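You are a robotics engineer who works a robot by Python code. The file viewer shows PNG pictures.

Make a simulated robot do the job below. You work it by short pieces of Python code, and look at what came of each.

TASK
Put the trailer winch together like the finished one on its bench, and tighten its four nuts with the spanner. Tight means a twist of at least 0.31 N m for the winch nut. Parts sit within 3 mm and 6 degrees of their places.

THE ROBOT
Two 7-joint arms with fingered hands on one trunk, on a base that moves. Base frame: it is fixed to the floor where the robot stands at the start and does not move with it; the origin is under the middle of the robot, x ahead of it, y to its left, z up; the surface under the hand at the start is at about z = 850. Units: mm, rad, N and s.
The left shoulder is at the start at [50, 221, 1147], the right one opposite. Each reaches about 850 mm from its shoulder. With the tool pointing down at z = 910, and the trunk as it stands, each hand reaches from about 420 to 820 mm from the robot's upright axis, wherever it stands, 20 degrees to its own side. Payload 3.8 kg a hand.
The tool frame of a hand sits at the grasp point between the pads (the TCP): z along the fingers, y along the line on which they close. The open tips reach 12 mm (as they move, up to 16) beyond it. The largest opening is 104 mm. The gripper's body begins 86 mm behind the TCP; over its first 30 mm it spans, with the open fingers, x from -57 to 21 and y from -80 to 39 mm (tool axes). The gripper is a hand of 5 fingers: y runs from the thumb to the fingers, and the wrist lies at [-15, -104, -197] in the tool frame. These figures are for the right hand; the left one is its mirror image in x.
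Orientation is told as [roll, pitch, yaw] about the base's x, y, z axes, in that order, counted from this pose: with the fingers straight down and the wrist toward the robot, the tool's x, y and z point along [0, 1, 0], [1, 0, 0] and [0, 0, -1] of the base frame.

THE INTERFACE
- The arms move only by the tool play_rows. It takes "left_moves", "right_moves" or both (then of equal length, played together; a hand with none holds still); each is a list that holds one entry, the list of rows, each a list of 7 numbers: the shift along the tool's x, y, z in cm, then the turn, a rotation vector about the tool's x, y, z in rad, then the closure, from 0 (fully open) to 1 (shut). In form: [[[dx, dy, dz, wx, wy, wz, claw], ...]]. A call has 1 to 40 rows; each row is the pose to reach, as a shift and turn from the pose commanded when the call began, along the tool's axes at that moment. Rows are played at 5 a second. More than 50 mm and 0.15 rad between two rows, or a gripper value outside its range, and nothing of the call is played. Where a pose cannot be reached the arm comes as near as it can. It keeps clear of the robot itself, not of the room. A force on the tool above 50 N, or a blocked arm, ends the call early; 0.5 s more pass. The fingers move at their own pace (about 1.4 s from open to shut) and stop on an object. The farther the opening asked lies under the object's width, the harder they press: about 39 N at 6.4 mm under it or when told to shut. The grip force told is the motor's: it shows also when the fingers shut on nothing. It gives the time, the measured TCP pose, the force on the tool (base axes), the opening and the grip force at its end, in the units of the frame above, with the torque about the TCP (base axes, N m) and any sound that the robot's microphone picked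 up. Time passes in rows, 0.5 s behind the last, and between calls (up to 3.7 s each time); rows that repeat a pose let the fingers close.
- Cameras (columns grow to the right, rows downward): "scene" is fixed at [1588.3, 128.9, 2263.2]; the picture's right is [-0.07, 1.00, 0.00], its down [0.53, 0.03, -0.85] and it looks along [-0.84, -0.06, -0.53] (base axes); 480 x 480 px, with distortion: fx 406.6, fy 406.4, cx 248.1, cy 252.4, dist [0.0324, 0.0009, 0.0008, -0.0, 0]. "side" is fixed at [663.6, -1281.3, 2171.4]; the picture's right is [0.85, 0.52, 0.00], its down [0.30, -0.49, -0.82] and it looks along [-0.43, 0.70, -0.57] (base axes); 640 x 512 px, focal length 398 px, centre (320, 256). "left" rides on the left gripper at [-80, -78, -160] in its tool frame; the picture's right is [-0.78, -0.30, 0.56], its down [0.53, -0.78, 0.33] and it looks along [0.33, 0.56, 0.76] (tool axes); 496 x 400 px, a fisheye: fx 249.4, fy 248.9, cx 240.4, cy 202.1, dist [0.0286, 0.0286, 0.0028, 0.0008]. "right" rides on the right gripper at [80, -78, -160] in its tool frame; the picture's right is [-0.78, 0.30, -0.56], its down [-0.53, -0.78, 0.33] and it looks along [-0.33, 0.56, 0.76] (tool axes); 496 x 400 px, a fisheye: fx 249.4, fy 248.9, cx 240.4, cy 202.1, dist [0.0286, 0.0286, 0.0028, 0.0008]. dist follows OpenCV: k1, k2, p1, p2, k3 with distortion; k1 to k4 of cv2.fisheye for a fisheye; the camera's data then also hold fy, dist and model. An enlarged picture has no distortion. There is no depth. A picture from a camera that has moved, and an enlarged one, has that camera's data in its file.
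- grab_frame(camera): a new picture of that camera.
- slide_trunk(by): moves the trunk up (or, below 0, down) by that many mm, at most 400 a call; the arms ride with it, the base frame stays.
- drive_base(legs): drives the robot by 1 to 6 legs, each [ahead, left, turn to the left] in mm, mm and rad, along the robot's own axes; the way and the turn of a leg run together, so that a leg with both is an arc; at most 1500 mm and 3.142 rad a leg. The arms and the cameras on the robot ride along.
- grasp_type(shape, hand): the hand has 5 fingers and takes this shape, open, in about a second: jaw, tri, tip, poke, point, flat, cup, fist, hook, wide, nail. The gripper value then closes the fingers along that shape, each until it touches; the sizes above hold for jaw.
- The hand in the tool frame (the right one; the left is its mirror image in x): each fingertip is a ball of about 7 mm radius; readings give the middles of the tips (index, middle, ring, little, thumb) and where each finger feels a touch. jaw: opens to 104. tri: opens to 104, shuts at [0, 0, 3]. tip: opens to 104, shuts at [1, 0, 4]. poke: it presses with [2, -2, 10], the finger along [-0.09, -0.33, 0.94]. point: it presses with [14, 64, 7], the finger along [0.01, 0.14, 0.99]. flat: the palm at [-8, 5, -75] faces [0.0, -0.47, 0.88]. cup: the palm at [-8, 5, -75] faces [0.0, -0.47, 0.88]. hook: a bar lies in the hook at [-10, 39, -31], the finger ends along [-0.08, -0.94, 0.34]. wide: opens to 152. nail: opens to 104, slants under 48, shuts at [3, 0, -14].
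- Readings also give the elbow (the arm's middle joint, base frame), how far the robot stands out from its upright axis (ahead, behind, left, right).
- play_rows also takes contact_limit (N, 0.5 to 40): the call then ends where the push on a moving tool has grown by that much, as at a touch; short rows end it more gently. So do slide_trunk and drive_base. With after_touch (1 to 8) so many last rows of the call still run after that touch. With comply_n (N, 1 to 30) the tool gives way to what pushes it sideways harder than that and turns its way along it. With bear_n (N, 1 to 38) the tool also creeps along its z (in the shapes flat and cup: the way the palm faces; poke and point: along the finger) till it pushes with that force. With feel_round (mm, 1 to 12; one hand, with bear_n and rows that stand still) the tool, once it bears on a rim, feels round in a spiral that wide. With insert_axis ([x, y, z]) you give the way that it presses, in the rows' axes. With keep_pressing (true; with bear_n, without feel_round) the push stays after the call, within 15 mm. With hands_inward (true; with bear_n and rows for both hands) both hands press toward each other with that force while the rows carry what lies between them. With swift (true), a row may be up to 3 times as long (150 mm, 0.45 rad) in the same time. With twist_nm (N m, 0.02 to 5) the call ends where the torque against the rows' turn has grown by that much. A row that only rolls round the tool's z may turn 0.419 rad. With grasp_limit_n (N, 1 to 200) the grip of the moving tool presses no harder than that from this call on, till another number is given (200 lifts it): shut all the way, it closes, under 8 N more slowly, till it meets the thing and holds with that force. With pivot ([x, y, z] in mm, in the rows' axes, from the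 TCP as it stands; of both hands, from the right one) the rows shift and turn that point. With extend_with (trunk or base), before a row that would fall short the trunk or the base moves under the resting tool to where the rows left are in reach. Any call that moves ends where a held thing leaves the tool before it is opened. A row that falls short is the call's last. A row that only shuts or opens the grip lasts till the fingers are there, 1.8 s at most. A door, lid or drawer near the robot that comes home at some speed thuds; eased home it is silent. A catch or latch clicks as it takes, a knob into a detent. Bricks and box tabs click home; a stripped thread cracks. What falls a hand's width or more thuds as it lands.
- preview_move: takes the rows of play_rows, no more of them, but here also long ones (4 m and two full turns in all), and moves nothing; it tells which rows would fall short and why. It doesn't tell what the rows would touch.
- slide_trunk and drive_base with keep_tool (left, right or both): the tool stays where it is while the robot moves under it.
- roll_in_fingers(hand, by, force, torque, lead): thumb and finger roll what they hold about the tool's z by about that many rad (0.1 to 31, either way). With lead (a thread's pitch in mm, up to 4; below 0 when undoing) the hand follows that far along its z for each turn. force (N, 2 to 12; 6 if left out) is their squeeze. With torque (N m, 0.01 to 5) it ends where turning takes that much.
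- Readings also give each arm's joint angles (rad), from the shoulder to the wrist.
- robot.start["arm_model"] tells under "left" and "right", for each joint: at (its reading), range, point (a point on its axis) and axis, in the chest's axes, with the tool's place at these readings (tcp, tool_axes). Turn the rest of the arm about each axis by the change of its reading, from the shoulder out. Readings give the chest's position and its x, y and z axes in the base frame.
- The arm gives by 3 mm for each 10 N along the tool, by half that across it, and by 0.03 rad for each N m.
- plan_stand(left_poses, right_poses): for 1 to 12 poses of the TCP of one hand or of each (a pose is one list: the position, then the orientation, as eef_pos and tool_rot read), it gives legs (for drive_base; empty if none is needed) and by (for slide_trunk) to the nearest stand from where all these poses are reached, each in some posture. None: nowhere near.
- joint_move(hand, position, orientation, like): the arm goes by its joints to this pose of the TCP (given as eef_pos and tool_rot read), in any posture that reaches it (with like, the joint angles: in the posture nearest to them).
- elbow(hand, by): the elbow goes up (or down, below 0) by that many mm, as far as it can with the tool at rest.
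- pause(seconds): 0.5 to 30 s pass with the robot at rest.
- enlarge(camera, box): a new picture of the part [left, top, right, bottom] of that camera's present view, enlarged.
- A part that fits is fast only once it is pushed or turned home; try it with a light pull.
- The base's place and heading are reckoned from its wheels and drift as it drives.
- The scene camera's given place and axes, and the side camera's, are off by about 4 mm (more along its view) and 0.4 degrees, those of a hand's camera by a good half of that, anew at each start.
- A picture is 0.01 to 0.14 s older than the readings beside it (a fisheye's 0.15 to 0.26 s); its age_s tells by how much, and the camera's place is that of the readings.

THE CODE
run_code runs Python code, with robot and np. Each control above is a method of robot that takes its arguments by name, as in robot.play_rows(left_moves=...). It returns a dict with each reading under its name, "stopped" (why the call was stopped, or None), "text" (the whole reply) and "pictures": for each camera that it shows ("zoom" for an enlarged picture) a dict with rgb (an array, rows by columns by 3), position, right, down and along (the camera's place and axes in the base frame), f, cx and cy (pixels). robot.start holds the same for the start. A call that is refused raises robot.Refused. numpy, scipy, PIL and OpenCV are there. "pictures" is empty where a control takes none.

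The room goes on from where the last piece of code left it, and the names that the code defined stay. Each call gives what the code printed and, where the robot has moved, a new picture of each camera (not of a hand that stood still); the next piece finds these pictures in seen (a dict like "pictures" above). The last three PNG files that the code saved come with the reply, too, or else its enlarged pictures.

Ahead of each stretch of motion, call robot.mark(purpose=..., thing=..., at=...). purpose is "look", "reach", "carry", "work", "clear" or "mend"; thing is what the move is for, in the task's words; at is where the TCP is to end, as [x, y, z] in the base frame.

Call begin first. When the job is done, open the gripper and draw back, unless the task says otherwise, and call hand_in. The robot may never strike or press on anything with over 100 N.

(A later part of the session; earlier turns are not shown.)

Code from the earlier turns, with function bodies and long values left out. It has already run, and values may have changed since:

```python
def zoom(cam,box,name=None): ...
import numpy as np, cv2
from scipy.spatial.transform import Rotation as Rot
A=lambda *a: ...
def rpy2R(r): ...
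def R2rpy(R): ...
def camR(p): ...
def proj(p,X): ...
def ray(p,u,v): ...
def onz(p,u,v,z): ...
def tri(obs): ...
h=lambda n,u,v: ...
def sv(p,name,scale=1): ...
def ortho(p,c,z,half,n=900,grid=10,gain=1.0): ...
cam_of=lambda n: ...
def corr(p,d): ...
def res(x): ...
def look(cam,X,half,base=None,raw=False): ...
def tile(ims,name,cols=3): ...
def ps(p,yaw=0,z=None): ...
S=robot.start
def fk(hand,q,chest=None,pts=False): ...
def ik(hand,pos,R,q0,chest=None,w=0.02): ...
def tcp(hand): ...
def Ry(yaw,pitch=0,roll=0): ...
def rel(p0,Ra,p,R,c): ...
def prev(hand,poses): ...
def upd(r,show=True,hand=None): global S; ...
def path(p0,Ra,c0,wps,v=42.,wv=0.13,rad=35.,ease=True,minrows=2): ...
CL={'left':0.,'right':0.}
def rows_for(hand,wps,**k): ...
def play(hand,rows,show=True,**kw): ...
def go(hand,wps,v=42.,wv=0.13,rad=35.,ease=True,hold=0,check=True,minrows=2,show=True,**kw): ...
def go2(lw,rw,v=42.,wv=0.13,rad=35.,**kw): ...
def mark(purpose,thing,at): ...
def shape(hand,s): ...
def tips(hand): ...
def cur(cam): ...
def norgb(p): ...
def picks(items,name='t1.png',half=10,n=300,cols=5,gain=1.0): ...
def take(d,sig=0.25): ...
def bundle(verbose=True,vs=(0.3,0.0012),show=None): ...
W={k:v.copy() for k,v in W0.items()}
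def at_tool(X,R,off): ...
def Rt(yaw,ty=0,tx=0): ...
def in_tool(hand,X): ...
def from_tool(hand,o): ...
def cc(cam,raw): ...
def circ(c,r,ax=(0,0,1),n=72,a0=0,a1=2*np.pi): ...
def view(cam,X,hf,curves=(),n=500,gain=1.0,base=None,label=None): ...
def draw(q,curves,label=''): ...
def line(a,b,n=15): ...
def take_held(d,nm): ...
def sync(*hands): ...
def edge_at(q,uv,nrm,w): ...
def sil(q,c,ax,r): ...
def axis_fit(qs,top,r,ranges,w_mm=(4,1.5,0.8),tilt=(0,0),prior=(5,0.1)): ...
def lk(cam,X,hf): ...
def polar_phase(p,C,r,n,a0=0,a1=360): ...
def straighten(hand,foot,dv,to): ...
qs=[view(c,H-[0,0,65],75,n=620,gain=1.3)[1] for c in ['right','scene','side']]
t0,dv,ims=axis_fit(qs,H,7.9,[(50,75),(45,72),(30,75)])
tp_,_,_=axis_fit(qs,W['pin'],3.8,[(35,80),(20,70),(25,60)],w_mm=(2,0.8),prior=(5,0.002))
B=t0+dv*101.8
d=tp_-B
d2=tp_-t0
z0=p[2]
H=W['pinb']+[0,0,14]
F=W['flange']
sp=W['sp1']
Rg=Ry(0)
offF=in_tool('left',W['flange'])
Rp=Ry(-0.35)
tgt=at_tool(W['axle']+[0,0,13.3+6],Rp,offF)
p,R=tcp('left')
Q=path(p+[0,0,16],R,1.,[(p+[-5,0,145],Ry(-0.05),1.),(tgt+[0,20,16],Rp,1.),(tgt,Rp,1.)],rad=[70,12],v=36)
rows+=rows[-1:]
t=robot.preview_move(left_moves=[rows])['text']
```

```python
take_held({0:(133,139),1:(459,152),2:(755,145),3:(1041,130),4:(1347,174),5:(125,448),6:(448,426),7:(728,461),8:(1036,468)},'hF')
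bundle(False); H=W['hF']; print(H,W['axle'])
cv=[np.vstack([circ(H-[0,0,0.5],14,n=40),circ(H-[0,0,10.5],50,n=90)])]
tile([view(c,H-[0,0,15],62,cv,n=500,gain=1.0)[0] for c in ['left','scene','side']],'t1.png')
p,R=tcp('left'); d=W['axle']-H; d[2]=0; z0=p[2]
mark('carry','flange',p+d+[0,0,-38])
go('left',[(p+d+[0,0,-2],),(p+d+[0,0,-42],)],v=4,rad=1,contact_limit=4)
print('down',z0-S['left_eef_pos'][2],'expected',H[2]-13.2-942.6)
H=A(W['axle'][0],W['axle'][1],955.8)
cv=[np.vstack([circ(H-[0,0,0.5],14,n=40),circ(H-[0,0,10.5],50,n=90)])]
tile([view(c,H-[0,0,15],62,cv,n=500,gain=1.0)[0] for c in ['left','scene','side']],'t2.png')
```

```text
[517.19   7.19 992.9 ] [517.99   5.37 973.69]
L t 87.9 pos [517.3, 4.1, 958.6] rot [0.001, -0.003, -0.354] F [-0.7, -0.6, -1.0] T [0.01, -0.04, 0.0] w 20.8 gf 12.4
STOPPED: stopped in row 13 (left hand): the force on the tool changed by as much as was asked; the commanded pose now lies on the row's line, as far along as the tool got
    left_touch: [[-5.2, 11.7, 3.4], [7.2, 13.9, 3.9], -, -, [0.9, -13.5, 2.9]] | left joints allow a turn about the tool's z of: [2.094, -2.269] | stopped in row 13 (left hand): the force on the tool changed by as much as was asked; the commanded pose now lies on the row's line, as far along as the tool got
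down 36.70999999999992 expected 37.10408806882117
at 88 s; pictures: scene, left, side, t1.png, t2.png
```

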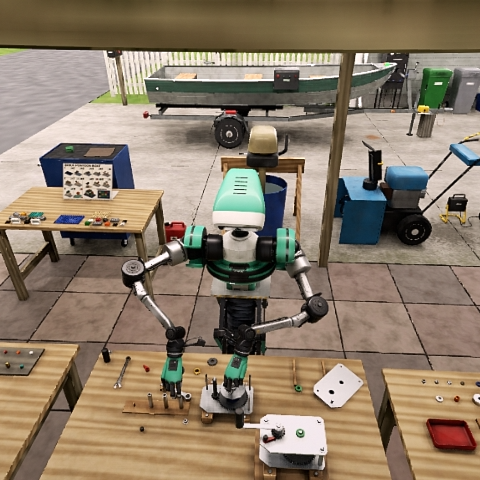

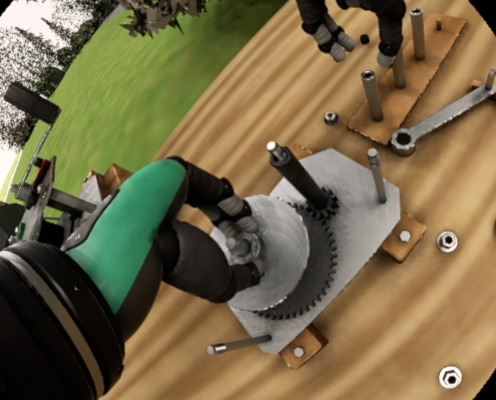

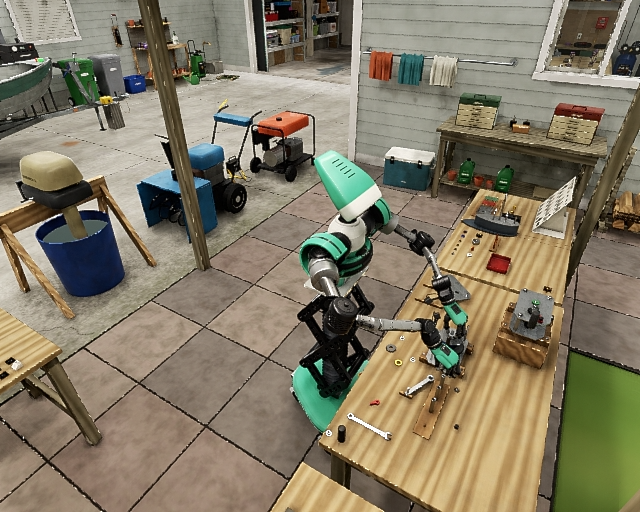

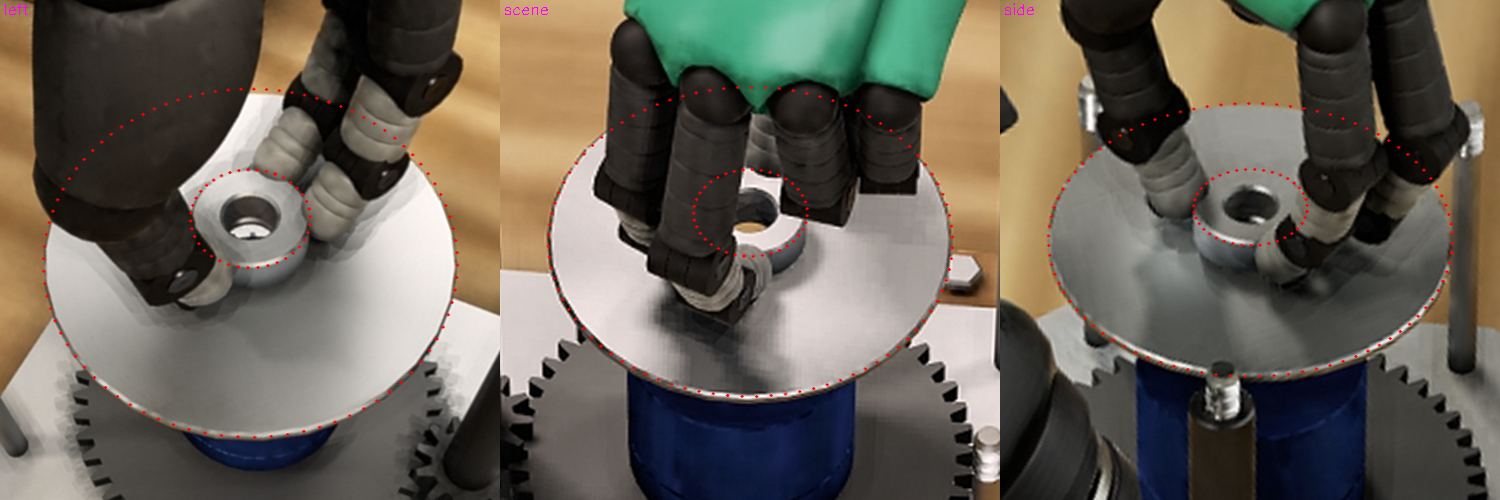

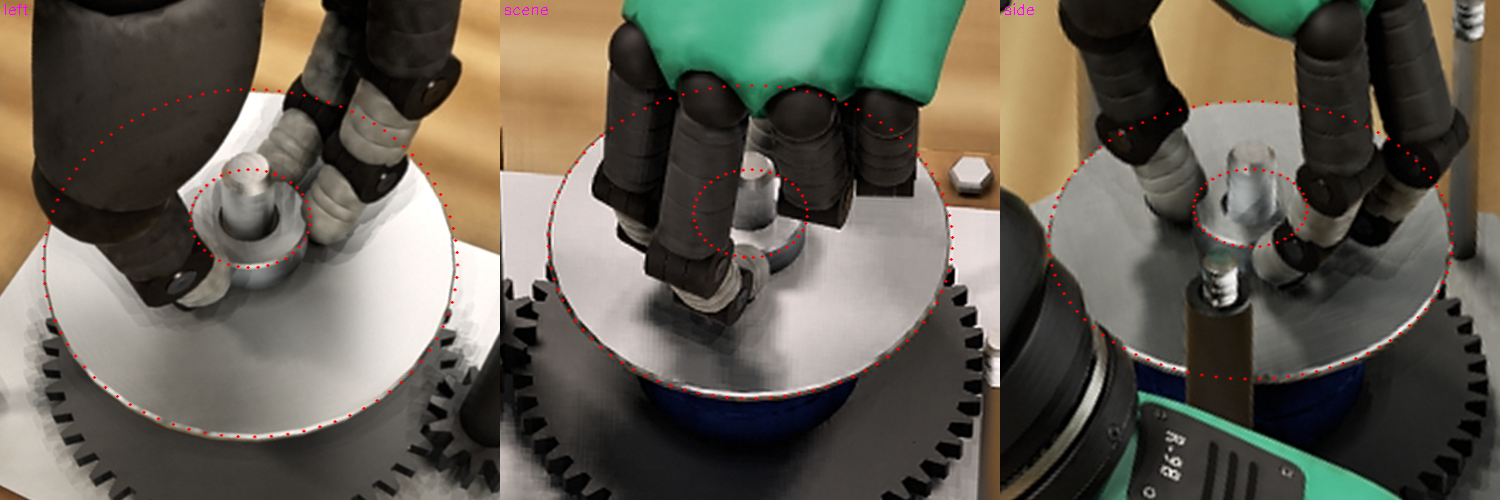

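```python
PL={'pA':(-48.2,65.1),'pB':(47.8,65.1),'pC':(-42,-110.1),'pG':(0,0),'pY':(0,-70.7)}
def kabsch(Pm,Pw):
    a,b=Pm.mean(0),Pw.mean(0); U,_,Vt=np.linalg.svd((Pw-b).T@(Pm-a)); Rk=U@np.diag([1,1,np.linalg.det(U@Vt)])@Vt
    return Rk,b-Rk@a
Pm=np.array([[*PL[k],0] for k in PL]); Rpl,tpl=kabsch(Pm,np.array([W[k] for k in PL])); print(tpl,Rot.from_matrix(Rpl).as_euler('xyz'),np.array([W[k] for k in PL])-(Pm@Rpl.T+tpl))
gp=Rpl@A(0,-27,0)+tpl; yawP=Rot.from_matrix(Rpl).as_euler('xyz')[2]
p,R=tcp('left'); sync('right')
mark('clear','flange',p+[0,0,50])
play('left',[[0,0,0,0,0,0,0.58]],show=False)
def sp_grasp_pose(k,yaw): 
    sp=W[k]; Rg=Ry(yaw); return at_tool([sp[0],sp[1],sp[2]-8],Rg,[-0.2,0.3,0]),Rg
tgt,Rg=sp_grasp_pose('sp1',0)
mark('reach','spacer',tgt)
go2([(p+[0,0,62],R,0.55),([gp[0]+10,gp[1]-50,1010],Ry(0.7),0.1),([gp[0],gp[1],925],Ry(yawP),0.0)],[(tgt+[0,0,22],Rg,0.7),(tgt,Rg,0.72)],rad=[22,50])
sync('right'); print(in_tool('right',W['sp1']))
play('right',[[0,0,0,0,0,0,1.0]]*3,grasp_limit_n=8)
sync('right'); offS=A(-0.5,0.3,in_tool('right',W['sp1'])[2]); SL=76.
Rp=Ry(0.2); tgt=at_tool(W['sFL']+[0,0,SL+7],Rp,offS)
mark('carry','spacer',tgt+[0,0,-97])
p,R=tcp('right')
rows=[[0,0,-z/10,0,0,0,1.] for z in (5,14,28)]
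Q=path(p+[0,0,28],R,1.,[(p+[0,0,175],R,1.),([tgt[0]+10,-20,1100],Ry(0.1),1.),(tgt+[0,0,25],Rp,1.),(tgt,Rp,1.)],rad=[50,40,15],v=38)
rows+=[rel(p,R,*q) for q in Q]; rows+=rows[-1:]
t=robot.preview_move(right_moves=[rows])['text']; assert 'every row' in t,t
play('right',rows); sync('right'); H=from_tool('right',offS)
qs=[view(c,H-[0,0,65],75,n=620,gain=1.1)[1] for c in ['right','scene','side']]
t0,dv,ims=axis_fit(qs,H,7.45,[(50,72),(42,72),(30,72)]); print(t0+dv*SL)
tp_,_,ims2=axis_fit(qs,W['sFL'],3.8,[(30,70),(18,65),(18,60)],w_mm=(2,0.8),prior=(5,0.002))
tile([np.where((b!=q['rgb']).any(-1,keepdims=True),b,a) for a,b,q in zip(ims,ims2,qs)],'t1.png')
```

```text
[391.39 454.71 864.16] [0.   0.15 0.83] [[ 0.09 -0.27  0.09]
 [ 0.2  -0.02  0.09]
 [-0.2  -0.02  0.06]
 [-0.21  0.12 -0.3 ]
 [ 0.13  0.2   0.06]]
L t 93.1 pos [410.3, 434.8, 923.9] rot [-0.001, 0.003, 0.834] F [0.3, -1.1, -0.8] T [0.02, 0.03, -0.01] w 97.9 gf 0.1
R t 93.1 pos [551.1, -197.8, 922.5] rot [0.005, 0.0, 0.004] F [0.5, -0.4, 0.3] T [0.0, -0.01, 0.01] w 29.7 gf 0.0
    left joints allow a turn about the tool's z of: [0.873, -1.745] | right joints allow a turn about the tool's z of: [2.269, -0.524]
[-1.35 -0.37 -5.71]
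R t 95.0 pos [551.2, -197.8, 922.5] rot [0.005, 0.0, 0.004] F [-0.3, -0.2, 1.4] T [0.0, 0.01, 0.0] w 4.4 gf 5.8
    left_mean force: [0.03, -0.03, -0.11] | right_mean force: [-0.28, 0.09, 0.34] | right_touch: [[5.2, 5.9, 3.9], [-6.3, 5.0, 3.5], -, -, [-0.1, -7.9, 3.1]] | right joints allow a turn about the tool's z of: [2.269, -0.524]
R t 99.0 pos [566.5, 71.8, 1049.3] rot [-0.003, 0.002, 0.197] F [-0.5, 0.3, -0.7] T [0.0, 0.01, -0.02] w 4.9 gf 8.1
    right_touch: [[5.5, 4.8, 4.0], [-5.5, 5.5, 4.7], -, -, [0.2, -7.7, 2.3]] | right joints allow a turn about the tool's z of: [1.222, -0.698]
axis: top [ 565.68   70.09 1054.58] slope per 100 down [-4.87  4.9 ] median res L/R [[0.04, -0.06], [0.05, -0.06], [0.03, -0.03]]
[561.98  73.81 978.58]
axis: top [565.52  70.95 973.54] slope per 100 down [0.05 0.02] median res L/R [[0.12, 0.0], [0.2, -0.1], [0.07, -0.11]]
at 100 s; pictures: scene, right, left, side, t1.png
```

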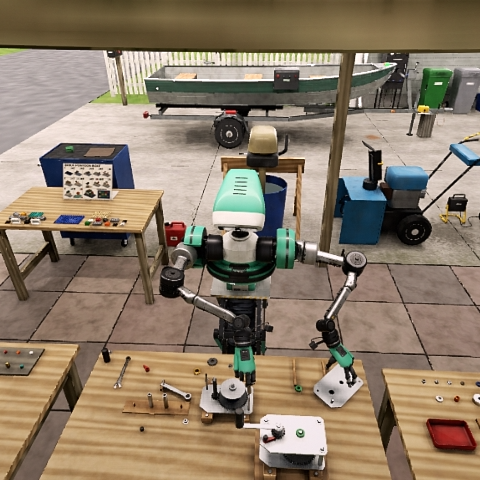

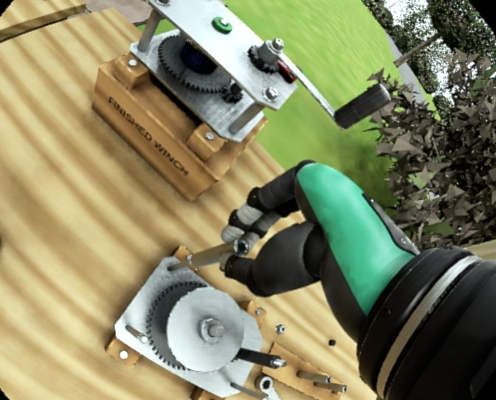

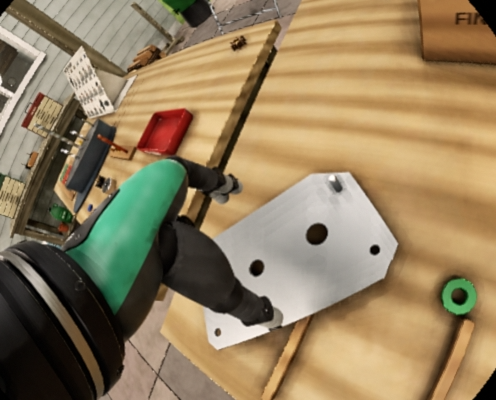

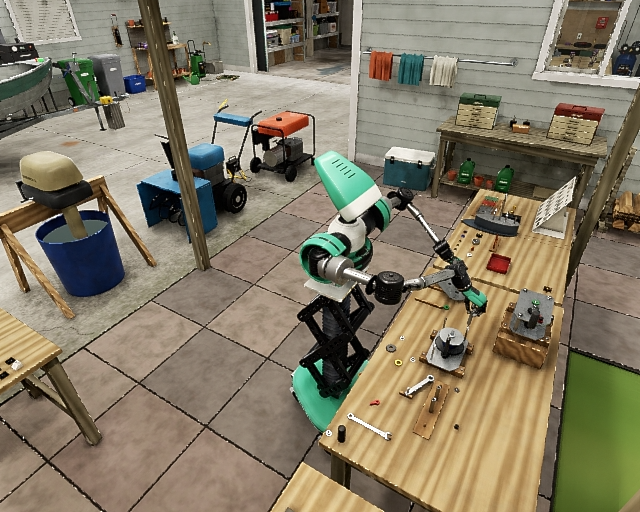

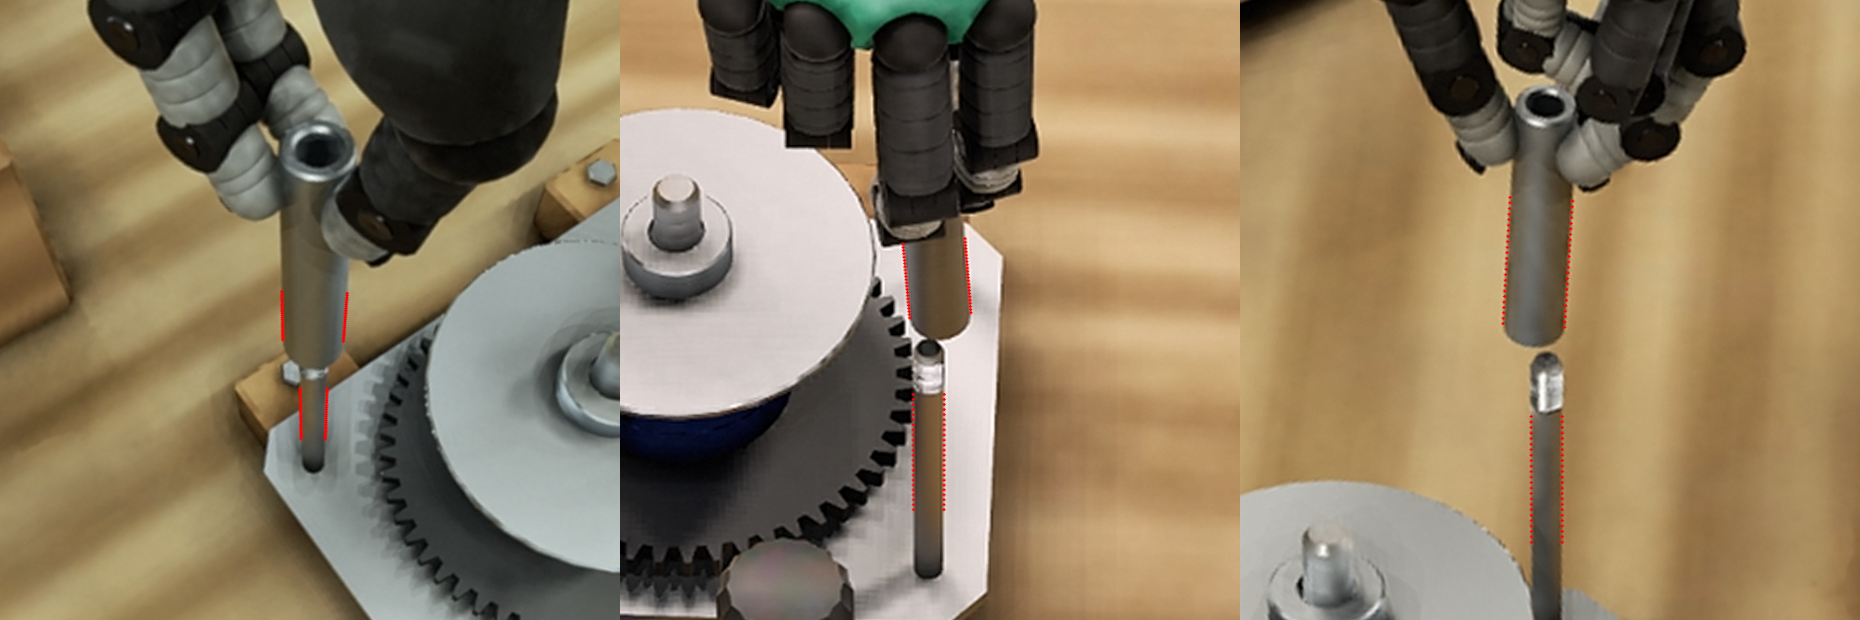

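```python
def insert_tube(hand,t0,dv,L,stud,depth,cl=3.5,drop=1.5):
    B=t0+dv*L
    p1,R1=straighten(hand,B,dv,[stud[0],stud[1],B[2]-drop]); p,R=tcp(hand); c=CL[hand]
    Q=path(p,R,c,[(p1,R1,c)],v=3,wv=0.04,minrows=2,ease=False); Q+=[Q[-1]]
    Q+=path(p1,R1,c,[(p1+[0,0,-depth],R1,c)],v=5)
    rows=[rel(p,R,*q) for q in Q]; assert len(rows)<=40
    play(hand,rows,contact_limit=cl); return p1
mark('carry','spacer',tcp('right')[0]+[0,0,-97])
p1=insert_tube('right',t0,dv,74,tp_,101)
print('down',p1[2]-S['right_eef_pos'][2],'expected',t0[2]-1.5-958)
def show_stud(k):
    H=A(W[k][0],W[k][1],920); cv=[np.vstack([circ([H[0],H[1],z],7.5,n=24) for z in (883.6,958)])]
    tile([view(c,H,60,cv,n=450)[0] for c in ['right','scene','side']],'t1.png')
show_stud('sFL')
```

```text
R t 105.5 pos [566.4, 70.7, 952.0] rot [-0.063, -0.034, 0.195] F [-0.2, 0.4, -0.9] T [-0.01, -0.03, 0.0] w 3.8 gf 8.6
STOPPED: stopped in row 26 (right hand): the force on the tool changed by as much as was asked; the commanded pose now lies on the row's line, as far along as the tool got
    right_touch: [[5.9, 4.5, 4.6], [-5.7, 5.4, 3.9], -, -, [1.1, -8.3, 2.5]] | right joints allow a turn about the tool's z of: [1.047, -0.698] | stopped in row 26 (right hand): the force on the tool changed by as much as was asked; the commanded pose now lies on the row's line, as far along as the tool got
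down 95.54922386744443 expected 95.08381165171727
at 106 s; pictures: scene, right, side, t1.png
```

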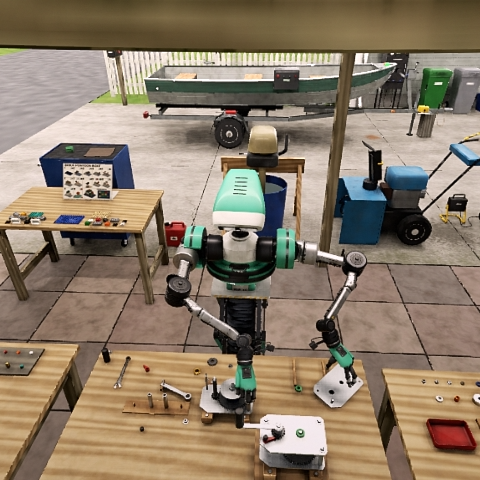

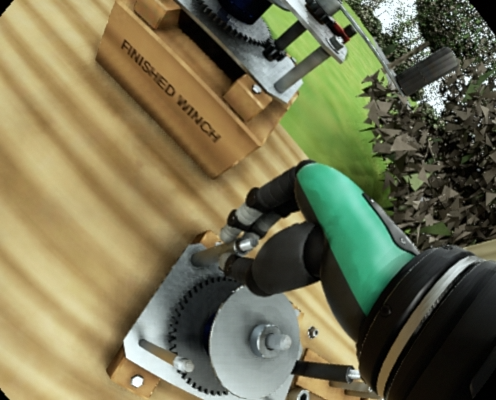

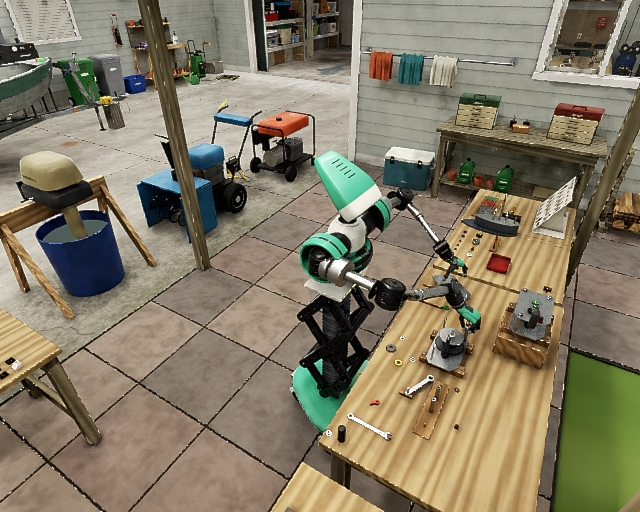

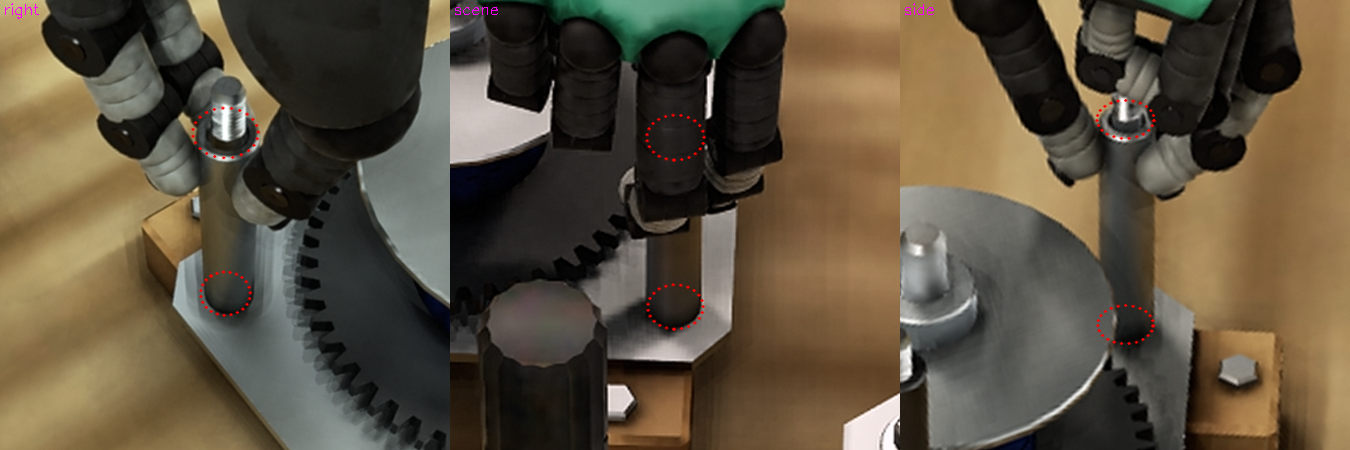

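```python
def fetch_spacer(k,stud,yawp,via):
    p,R=tcp('right')
    mark('clear','spacer',p+[0,0,40])
    play('right',[[0,0,0,0,0,0,0.74]],show=False)
    tgt,Rg=sp_grasp_pose(k,0)
    mark('reach','spacer',tgt)
    go('right',[(p+[0,0,95],R,0.72),([tgt[0],tgt[1]+10,1045],Rg,0.7),(tgt,Rg,0.72)],rad=[40,70],hold=1)
    sync('right'); e=in_tool('right',W[k]); print('in tool',e)
    p,R=tcp('right'); dx=(e[:2]-[-0.4,0.3])/10; r=[float(dx[0]),float(dx[1]),0,0,0,0]
    play('right',[r+[0.8],r+[1.0],r+[1.0],r+[1.0]],grasp_limit_n=8)
    sync('right'); offS=A(-0.5,0.3,in_tool('right',W[k])[2])
    Rp=Ry(yawp); tgt=at_tool(W[stud]+[0,0,74+8],Rp,offS)
    mark('carry','spacer',tgt+[0,0,-97])
    p,R=tcp('right')
    rows=[[0,0,-z/10,0,0,0,1.] for z in (5,14,28)]
    Q=path(p+[0,0,28],R,1.,via(p,R,tgt,Rp),rad=[70,20],v=38)
    rows+=[rel(p,R,*q) for q in Q]; rows+=rows[-1:]
    t=robot.preview_move(right_moves=[rows])['text']; assert 'every row' in t,t
    play('right',rows); sync('right'); H=from_tool('right',offS)
    qs=[view(c,H-[0,0,65],75,n=620,gain=1.1)[1] for c in ['right','scene','side']]
    t0,dv,ims=axis_fit(qs,H,7.45,[(50,70),(42,70),(30,70)]); print(t0+dv*74)
    tp_,_,ims2=axis_fit(qs,W[stud],3.8,[(30,70),(18,65),(18,60)],w_mm=(2,0.8),prior=(5,0.002))
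    tile([np.where((b!=q['rgb']).any(-1,keepdims=True),b,a) for a,b,q in zip(ims,ims2,qs)],'t1.png')
    return t0,dv,tp_
t0,dv,tp_=fetch_spacer('sp2','sNL',0.3,lambda p,R,tgt,Rp:[(p+[-10,10,175],R,1.),(tgt+[-10,-15,45],Rp,1.),(tgt,Rp,1.)])
```

```text
R t 111.0 pos [551.6, -258.0, 922.2] rot [0.0, -0.004, -0.001] F [0.9, 0.2, 0.5] T [-0.03, 0.01, -0.01] w 28.7 gf 0.0
    right joints allow a turn about the tool's z of: [2.269, -0.349]
in tool [-1.75 -0.4  -7.17]
R t 113.4 pos [549.2, -258.6, 920.9] rot [0.002, -0.004, 0.001] F [-0.3, -0.1, -0.1] T [0.01, -0.01, -0.02] w 6.5 gf 6.8
    left_mean force: [-0.16, 0.0, 0.46] | right_mean force: [0.06, 0.12, -0.08] | right_touch: [[6.1, 6.8, 3.7], [-4.3, 6.5, 4.2], -, -, [0.9, -6.0, 2.6]] | right joints allow a turn about the tool's z of: [2.443, -0.349]
R t 117.8 pos [468.9, 71.7, 1046.2] rot [-0.005, 0.001, 0.297] F [-0.4, -0.1, -1.0] T [0.0, -0.02, 0.04] w 6.8 gf 8.4
    right_touch: [[5.8, 6.8, 3.4], [-4.1, 6.0, 3.5], -, -, [0.9, -5.3, 3.3]] | right joints allow a turn about the tool's z of: [2.094, -0.698]
axis: top [ 469.8    72.59 1054.41] slope per 100 down [-1.23 -2.97] median res L/R [[-0.37, -0.42], [-0.12, -0.18], [-0.11, -0.13]]
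[468.89  70.39 980.41]
axis: top [469.64  70.   973.82] slope per 100 down [-0.13 -0.23] median res L/R [[-0.38, -0.45], [-0.07, -0.27], [-0.06, -0.15]]
at 118 s; pictures: scene, right, side, t1.png
```

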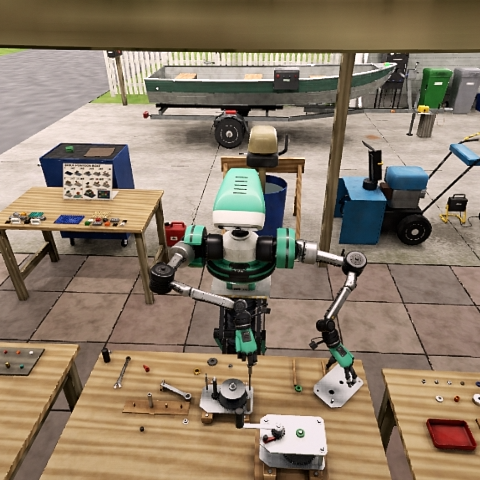

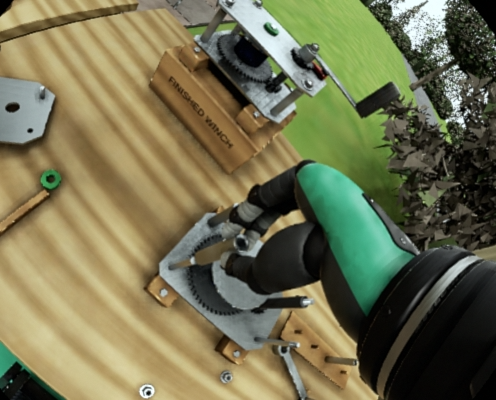

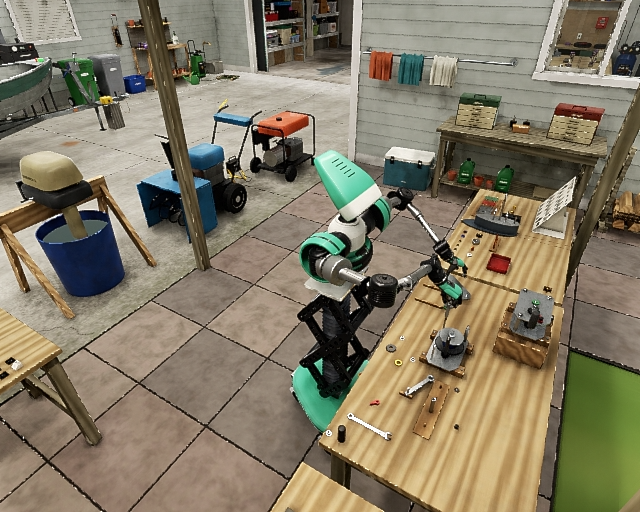

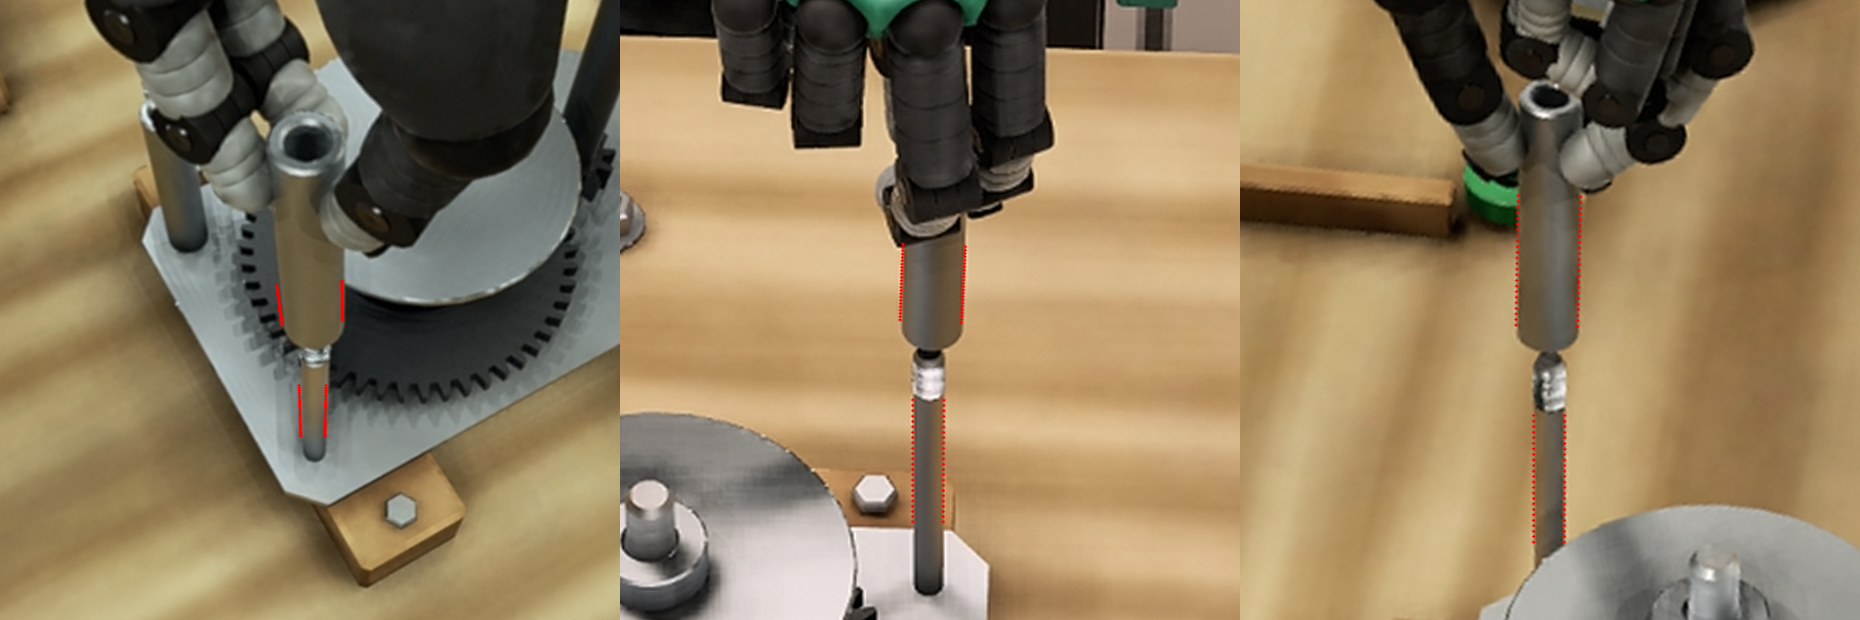

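```python
p1=insert_tube('right',t0,dv,74,tp_,100)
dn=p1[2]-S['right_eef_pos'][2]; ex=t0[2]-1.5-957.3; print('down',dn,'expected',ex)
assert abs(dn-ex)<2.5
t0,dv,tp_=fetch_spacer('sp3','sNR',-0.1,lambda p,R,tgt,Rp:[(p+[-10,10,160],R,1.),(tgt+[0,-15,30],Rp,1.),(tgt,Rp,1.)])
```

```text
R t 126.1 pos [470.2, 69.5, 949.4] rot [0.021, -0.02, 0.306] F [0.5, 0.1, 0.1] T [0.02, 0.01, 0.0] w 7.4 gf 7.4
STOPPED: stopped in row 25 (right hand): the force on the tool changed by as much as was asked; the commanded pose now lies on the row's line, as far along as the tool got
    right_touch: [[6.0, 6.7, 4.2], [-4.7, 5.0, 4.9], -, -, [1.3, -6.2, 3.1]] | right joints allow a turn about the tool's z of: [2.094, -0.698] | stopped in row 25 (right hand): the force on the tool changed by as much as was asked; the commanded pose now lies on the row's line, as far along as the tool got
down 95.28573765809153 expected 95.60861693843799
R t 131.7 pos [547.9, -319.9, 922.5] rot [-0.003, 0.0, -0.003] F [-0.5, 0.3, -0.2] T [0.0, -0.03, 0.03] w 30.0 gf 0.1
    right joints allow a turn about the tool's z of: [2.443, -0.175]
in tool [ 0.97  3.03 -7.33]
R t 134.1 pos [551.3, -319.5, 920.5] rot [-0.003, 0.0, -0.003] F [-0.6, 0.3, 0.5] T [-0.02, 0.0, 0.01] w 7.9 gf 8.3
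    left_mean force: [-0.11, 0.16, 0.23] | right_mean force: [0.23, -0.12, -0.06] | right_touch: [[5.8, 6.7, 3.9], [-5.3, 5.1, 3.1], -, -, [2.2, -6.5, 3.3]] | right joints allow a turn about the tool's z of: [2.269, -0.175]
R t 137.7 pos [476.3, -104.2, 1047.6] rot [0.0, -0.001, -0.097] F [0.5, 0.2, -1.3] T [0.01, 0.02, 0.01] w 7.8 gf 8.2
    right_touch: [[6.0, 6.8, 4.1], [-5.0, 5.1, 2.8], -, -, [0.8, -5.7, 3.7]] | right joints allow a turn about the tool's z of: [5.061, -0.873]
axis: top [ 477.42 -103.63 1056.21] slope per 100 down [-1.13 -0.07] median res L/R [[0.16, 0.42], [0.16, -0.02], [0.28, 0.18]]
[ 476.59 -103.68  982.21]
axis: top [ 476.77 -104.95  973.52] slope per 100 down [2.06 0.17] median res L/R [[0.38, 0.25], [0.18, -0.03], [0.34, 0.24]]
at 138 s; pictures: scene, right, side, t1.png
```

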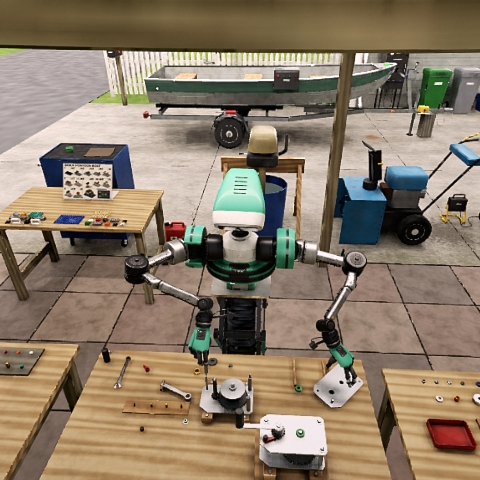

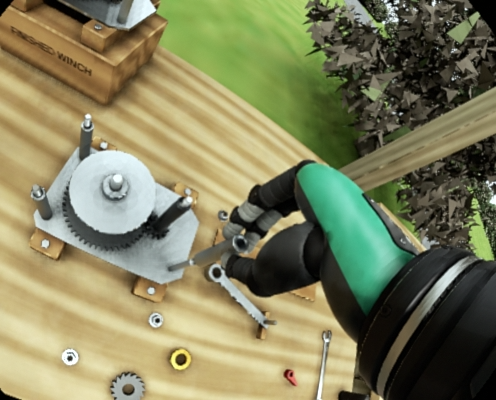

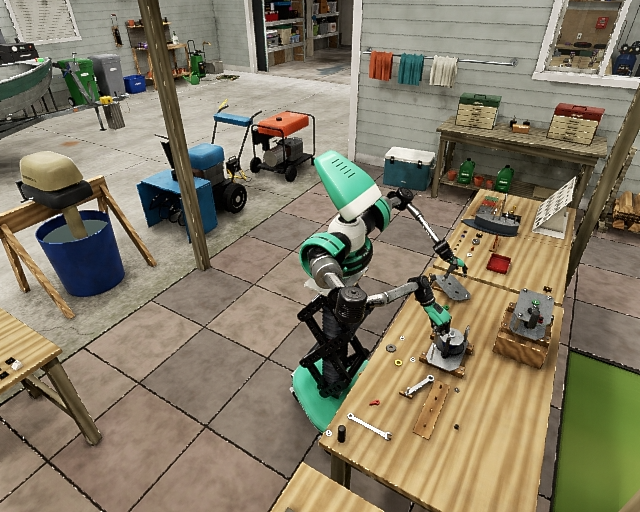

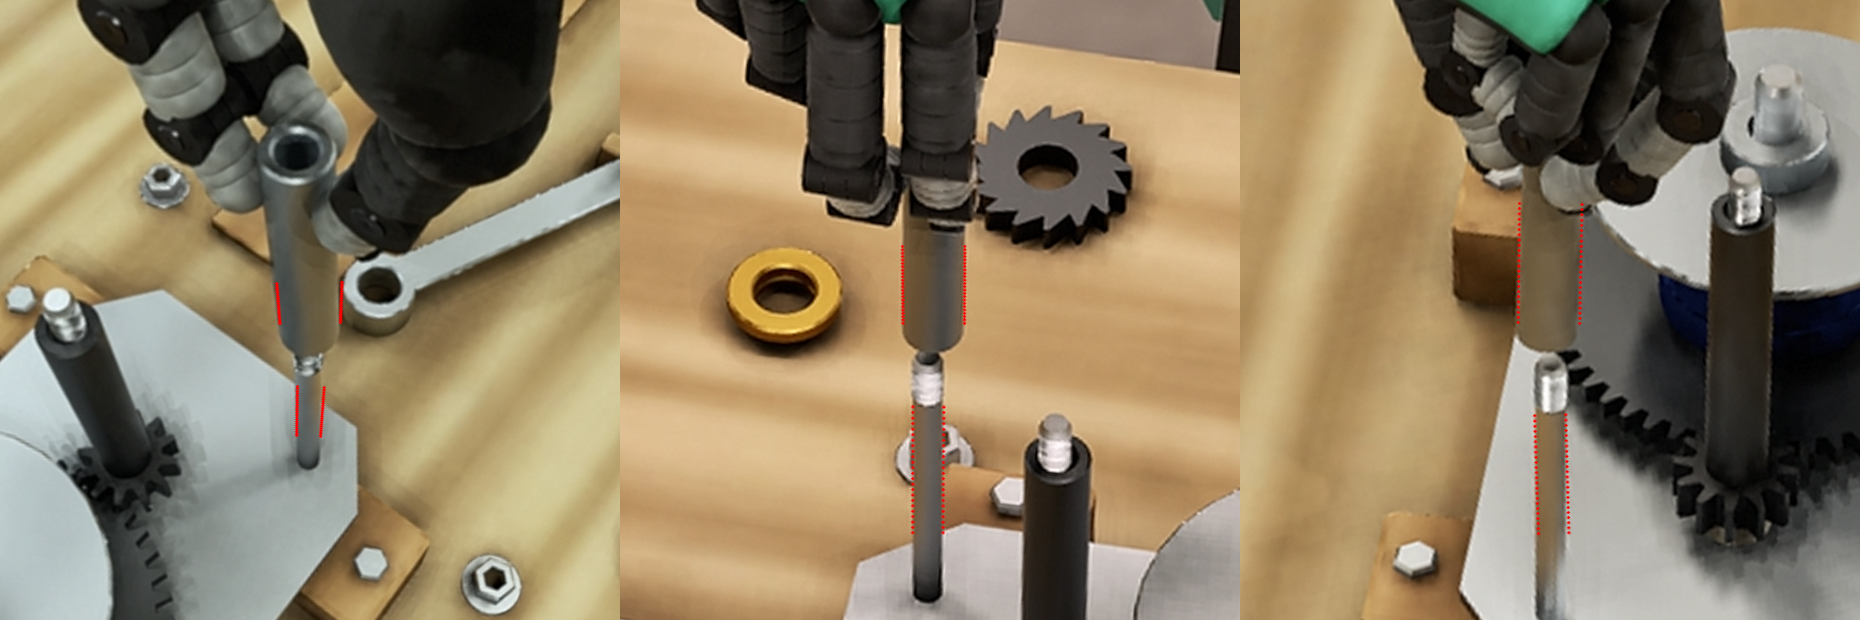

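```python
p1=insert_tube('right',t0,dv,74,W['sNR']+[0.15,0.05,0],102)
dn=p1[2]-S['right_eef_pos'][2]; ex=t0[2]-1.5-957.3; print('down',dn,'expected',ex)
assert abs(dn-ex)<2.5
p,R=tcp('right'); Y=W['ybush']
mark('clear','spacer',p+[0,0,40])
play('right',[[0,0,0,0,0,0,0.72]],show=False)
mark('reach','yellow bush',[Y[0],Y[1],850])
go('right',[(p+[0,0,55],R,0.7),([Y[0]+10,Y[1],990],Ry(-0.2),0.3),([Y[0],Y[1],905],Ry(-0.2),0.0)],rad=[20,50])
shape('right','nail')
mark('reach','cover plate',gp)
shape('left','wide'); sync('left')
picks([('left','pG',14),('left','pY',14),('left','pC'),('left','pA'),('left','pP'),('left','gbush',18),('scene','pB',10),('side','pB',10),('side','pC',10),('right','ybush',18)])
print(S['left_fingertips'])
```

```text
R t 142.4 pos [479.0, -105.0, 1038.6] rot [0.001, -0.007, -0.098] F [-0.1, -0.4, -0.4] T [-0.03, 0.01, 0.0] w 8.5 gf 7.8
STOPPED: stopped in row 8 (right hand): the force on the tool changed by as much as was asked; the commanded pose now lies on the row's line, as far along as the tool got
    right_touch: [[5.9, 6.9, 2.9], [-3.7, 4.5, 2.7], -, -, [1.0, -7.7, 2.3]] | right joints allow a turn about the tool's z of: [5.061, -0.873] | stopped in row 8 (right hand): the force on the tool changed by as much as was asked; the commanded pose now lies on the row's line, as far along as the tool got
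down 7.699001477112915 expected 97.4091621882128
Traceback (most recent call last):
  File "code57", line 4, in <module>
    assert abs(dn-ex)<2.5
           ^^^^^^^^^^^^^^
AssertionError
at 142 s; pictures: scene, right, side
```

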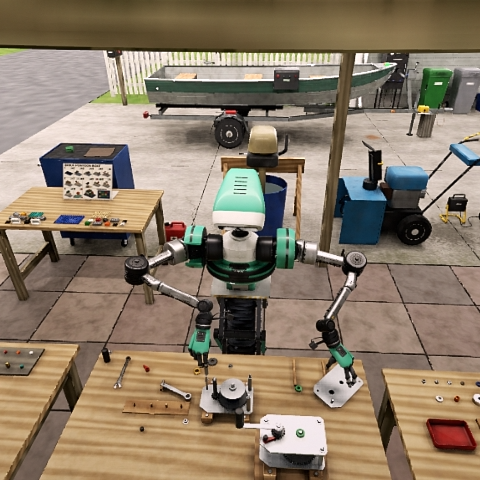

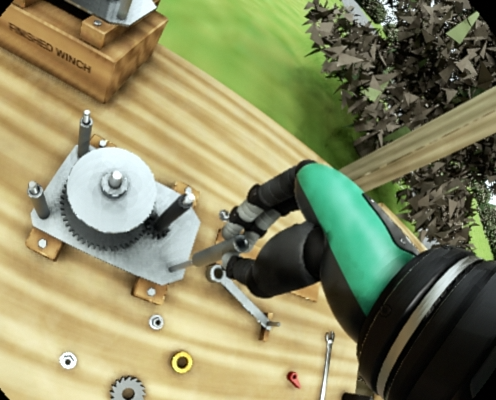

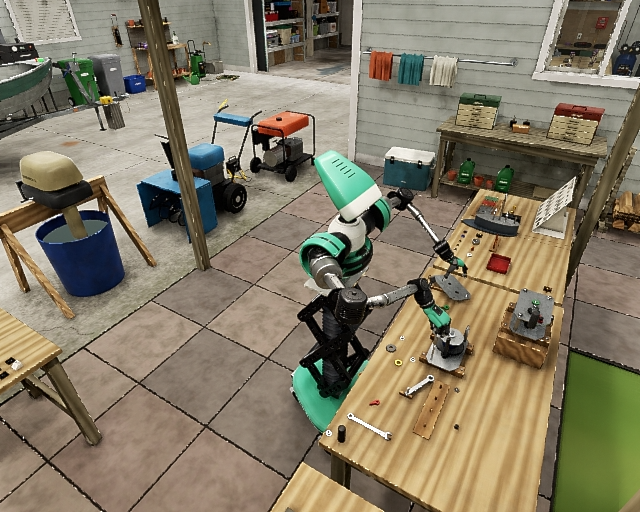

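```python
St=W['sNR']; cv=[np.vstack([circ(St+[0,0,z],7.5,n=30) for z in (0.5,20)]),np.vstack([circ(St-[0,0,z],3.9,n=16) for z in (12,30)])]
V=[view(c,St+[0,0,3],24,cv,n=600,gain=1.1) for c in ['right','scene','side']]
tile([v[0] for v in V],'t1.png')
```

```text
at 145 s; pictures: t1.png
```

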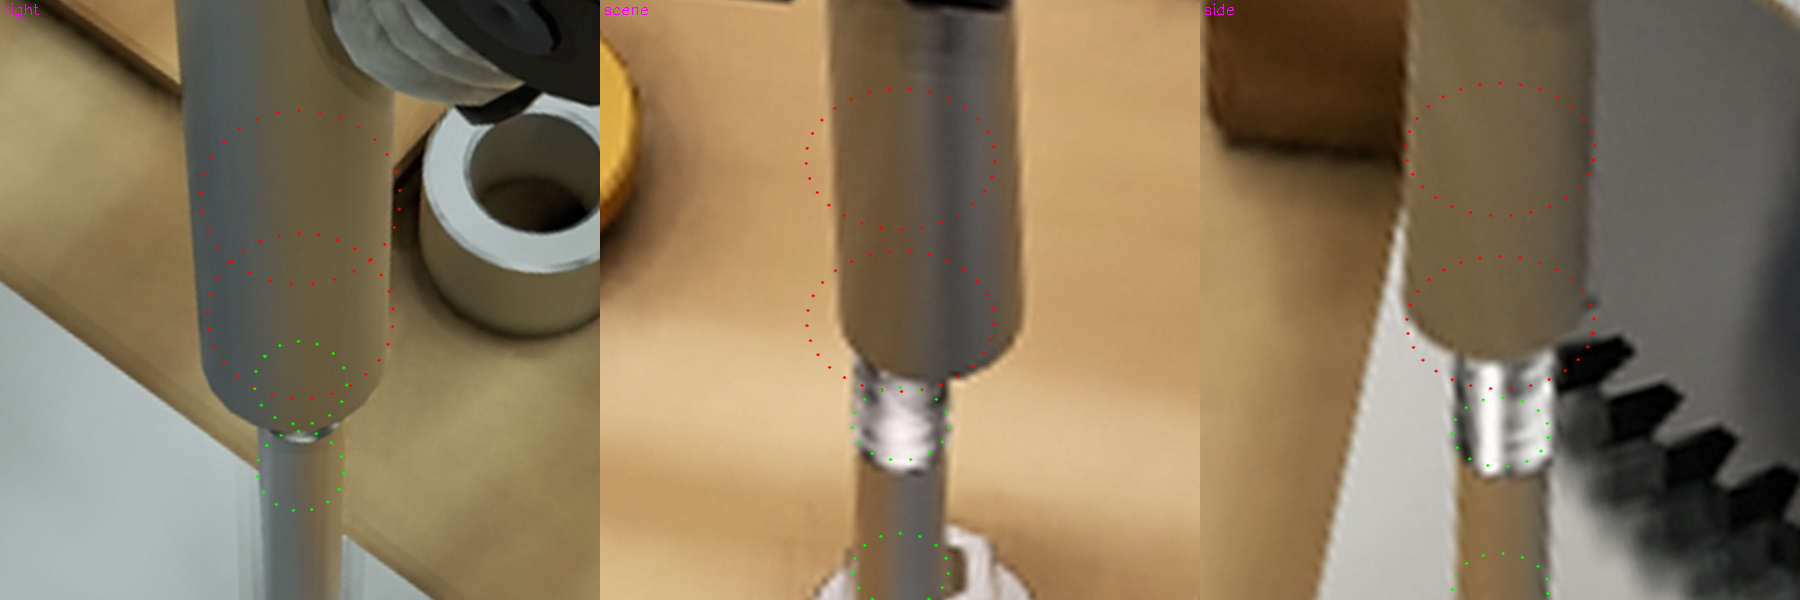

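```python
p,R=tcp('right'); d=A(1.1,-2.3,0); z0=p[2]
mark('mend','spacer',p+d+[0,0,-90])
Q=[(p+[0,0,1.5],R,1.),(p+d+[0,0,1.5],R,1.),(p+d+[0,0,1],R,1.)]+path(p+d+[0,0,1],R,1.,[(p+d+[0,0,-10],R,1.),(p+d*0.85+[0,0,-94],R,1.)],v=5,rad=2)
play('right',[rel(p,R,*q) for q in Q],contact_limit=3.5)
print('down',z0-S['right_eef_pos'][2],'expected',973.5-883.6)
show_stud('sNR')
```

```text
R t 150.4 pos [478.0, -106.7, 948.5] rot [0.001, -0.009, -0.098] F [-1.5, 1.8, 0.6] T [0.02, 0.01, 0.01] w 7.2 gf 7.7
STOPPED: stopped in row 25 (right hand): the force on the tool changed by as much as was asked; the commanded pose now lies on the row's line, as far along as the tool got
    right_touch: [[5.4, 6.4, 3.1], [-3.2, 3.8, 3.8], -, -, [1.8, -7.4, 2.9]] | right joints allow a turn about the tool's z of: [5.236, -0.873] | stopped in row 25 (right hand): the force on the tool changed by as much as was asked; the commanded pose now lies on the row's line, as far along as the tool got
down 90.09999999999991 expected 89.89999999999998
at 151 s; pictures: scene, right, side, t1.png
```

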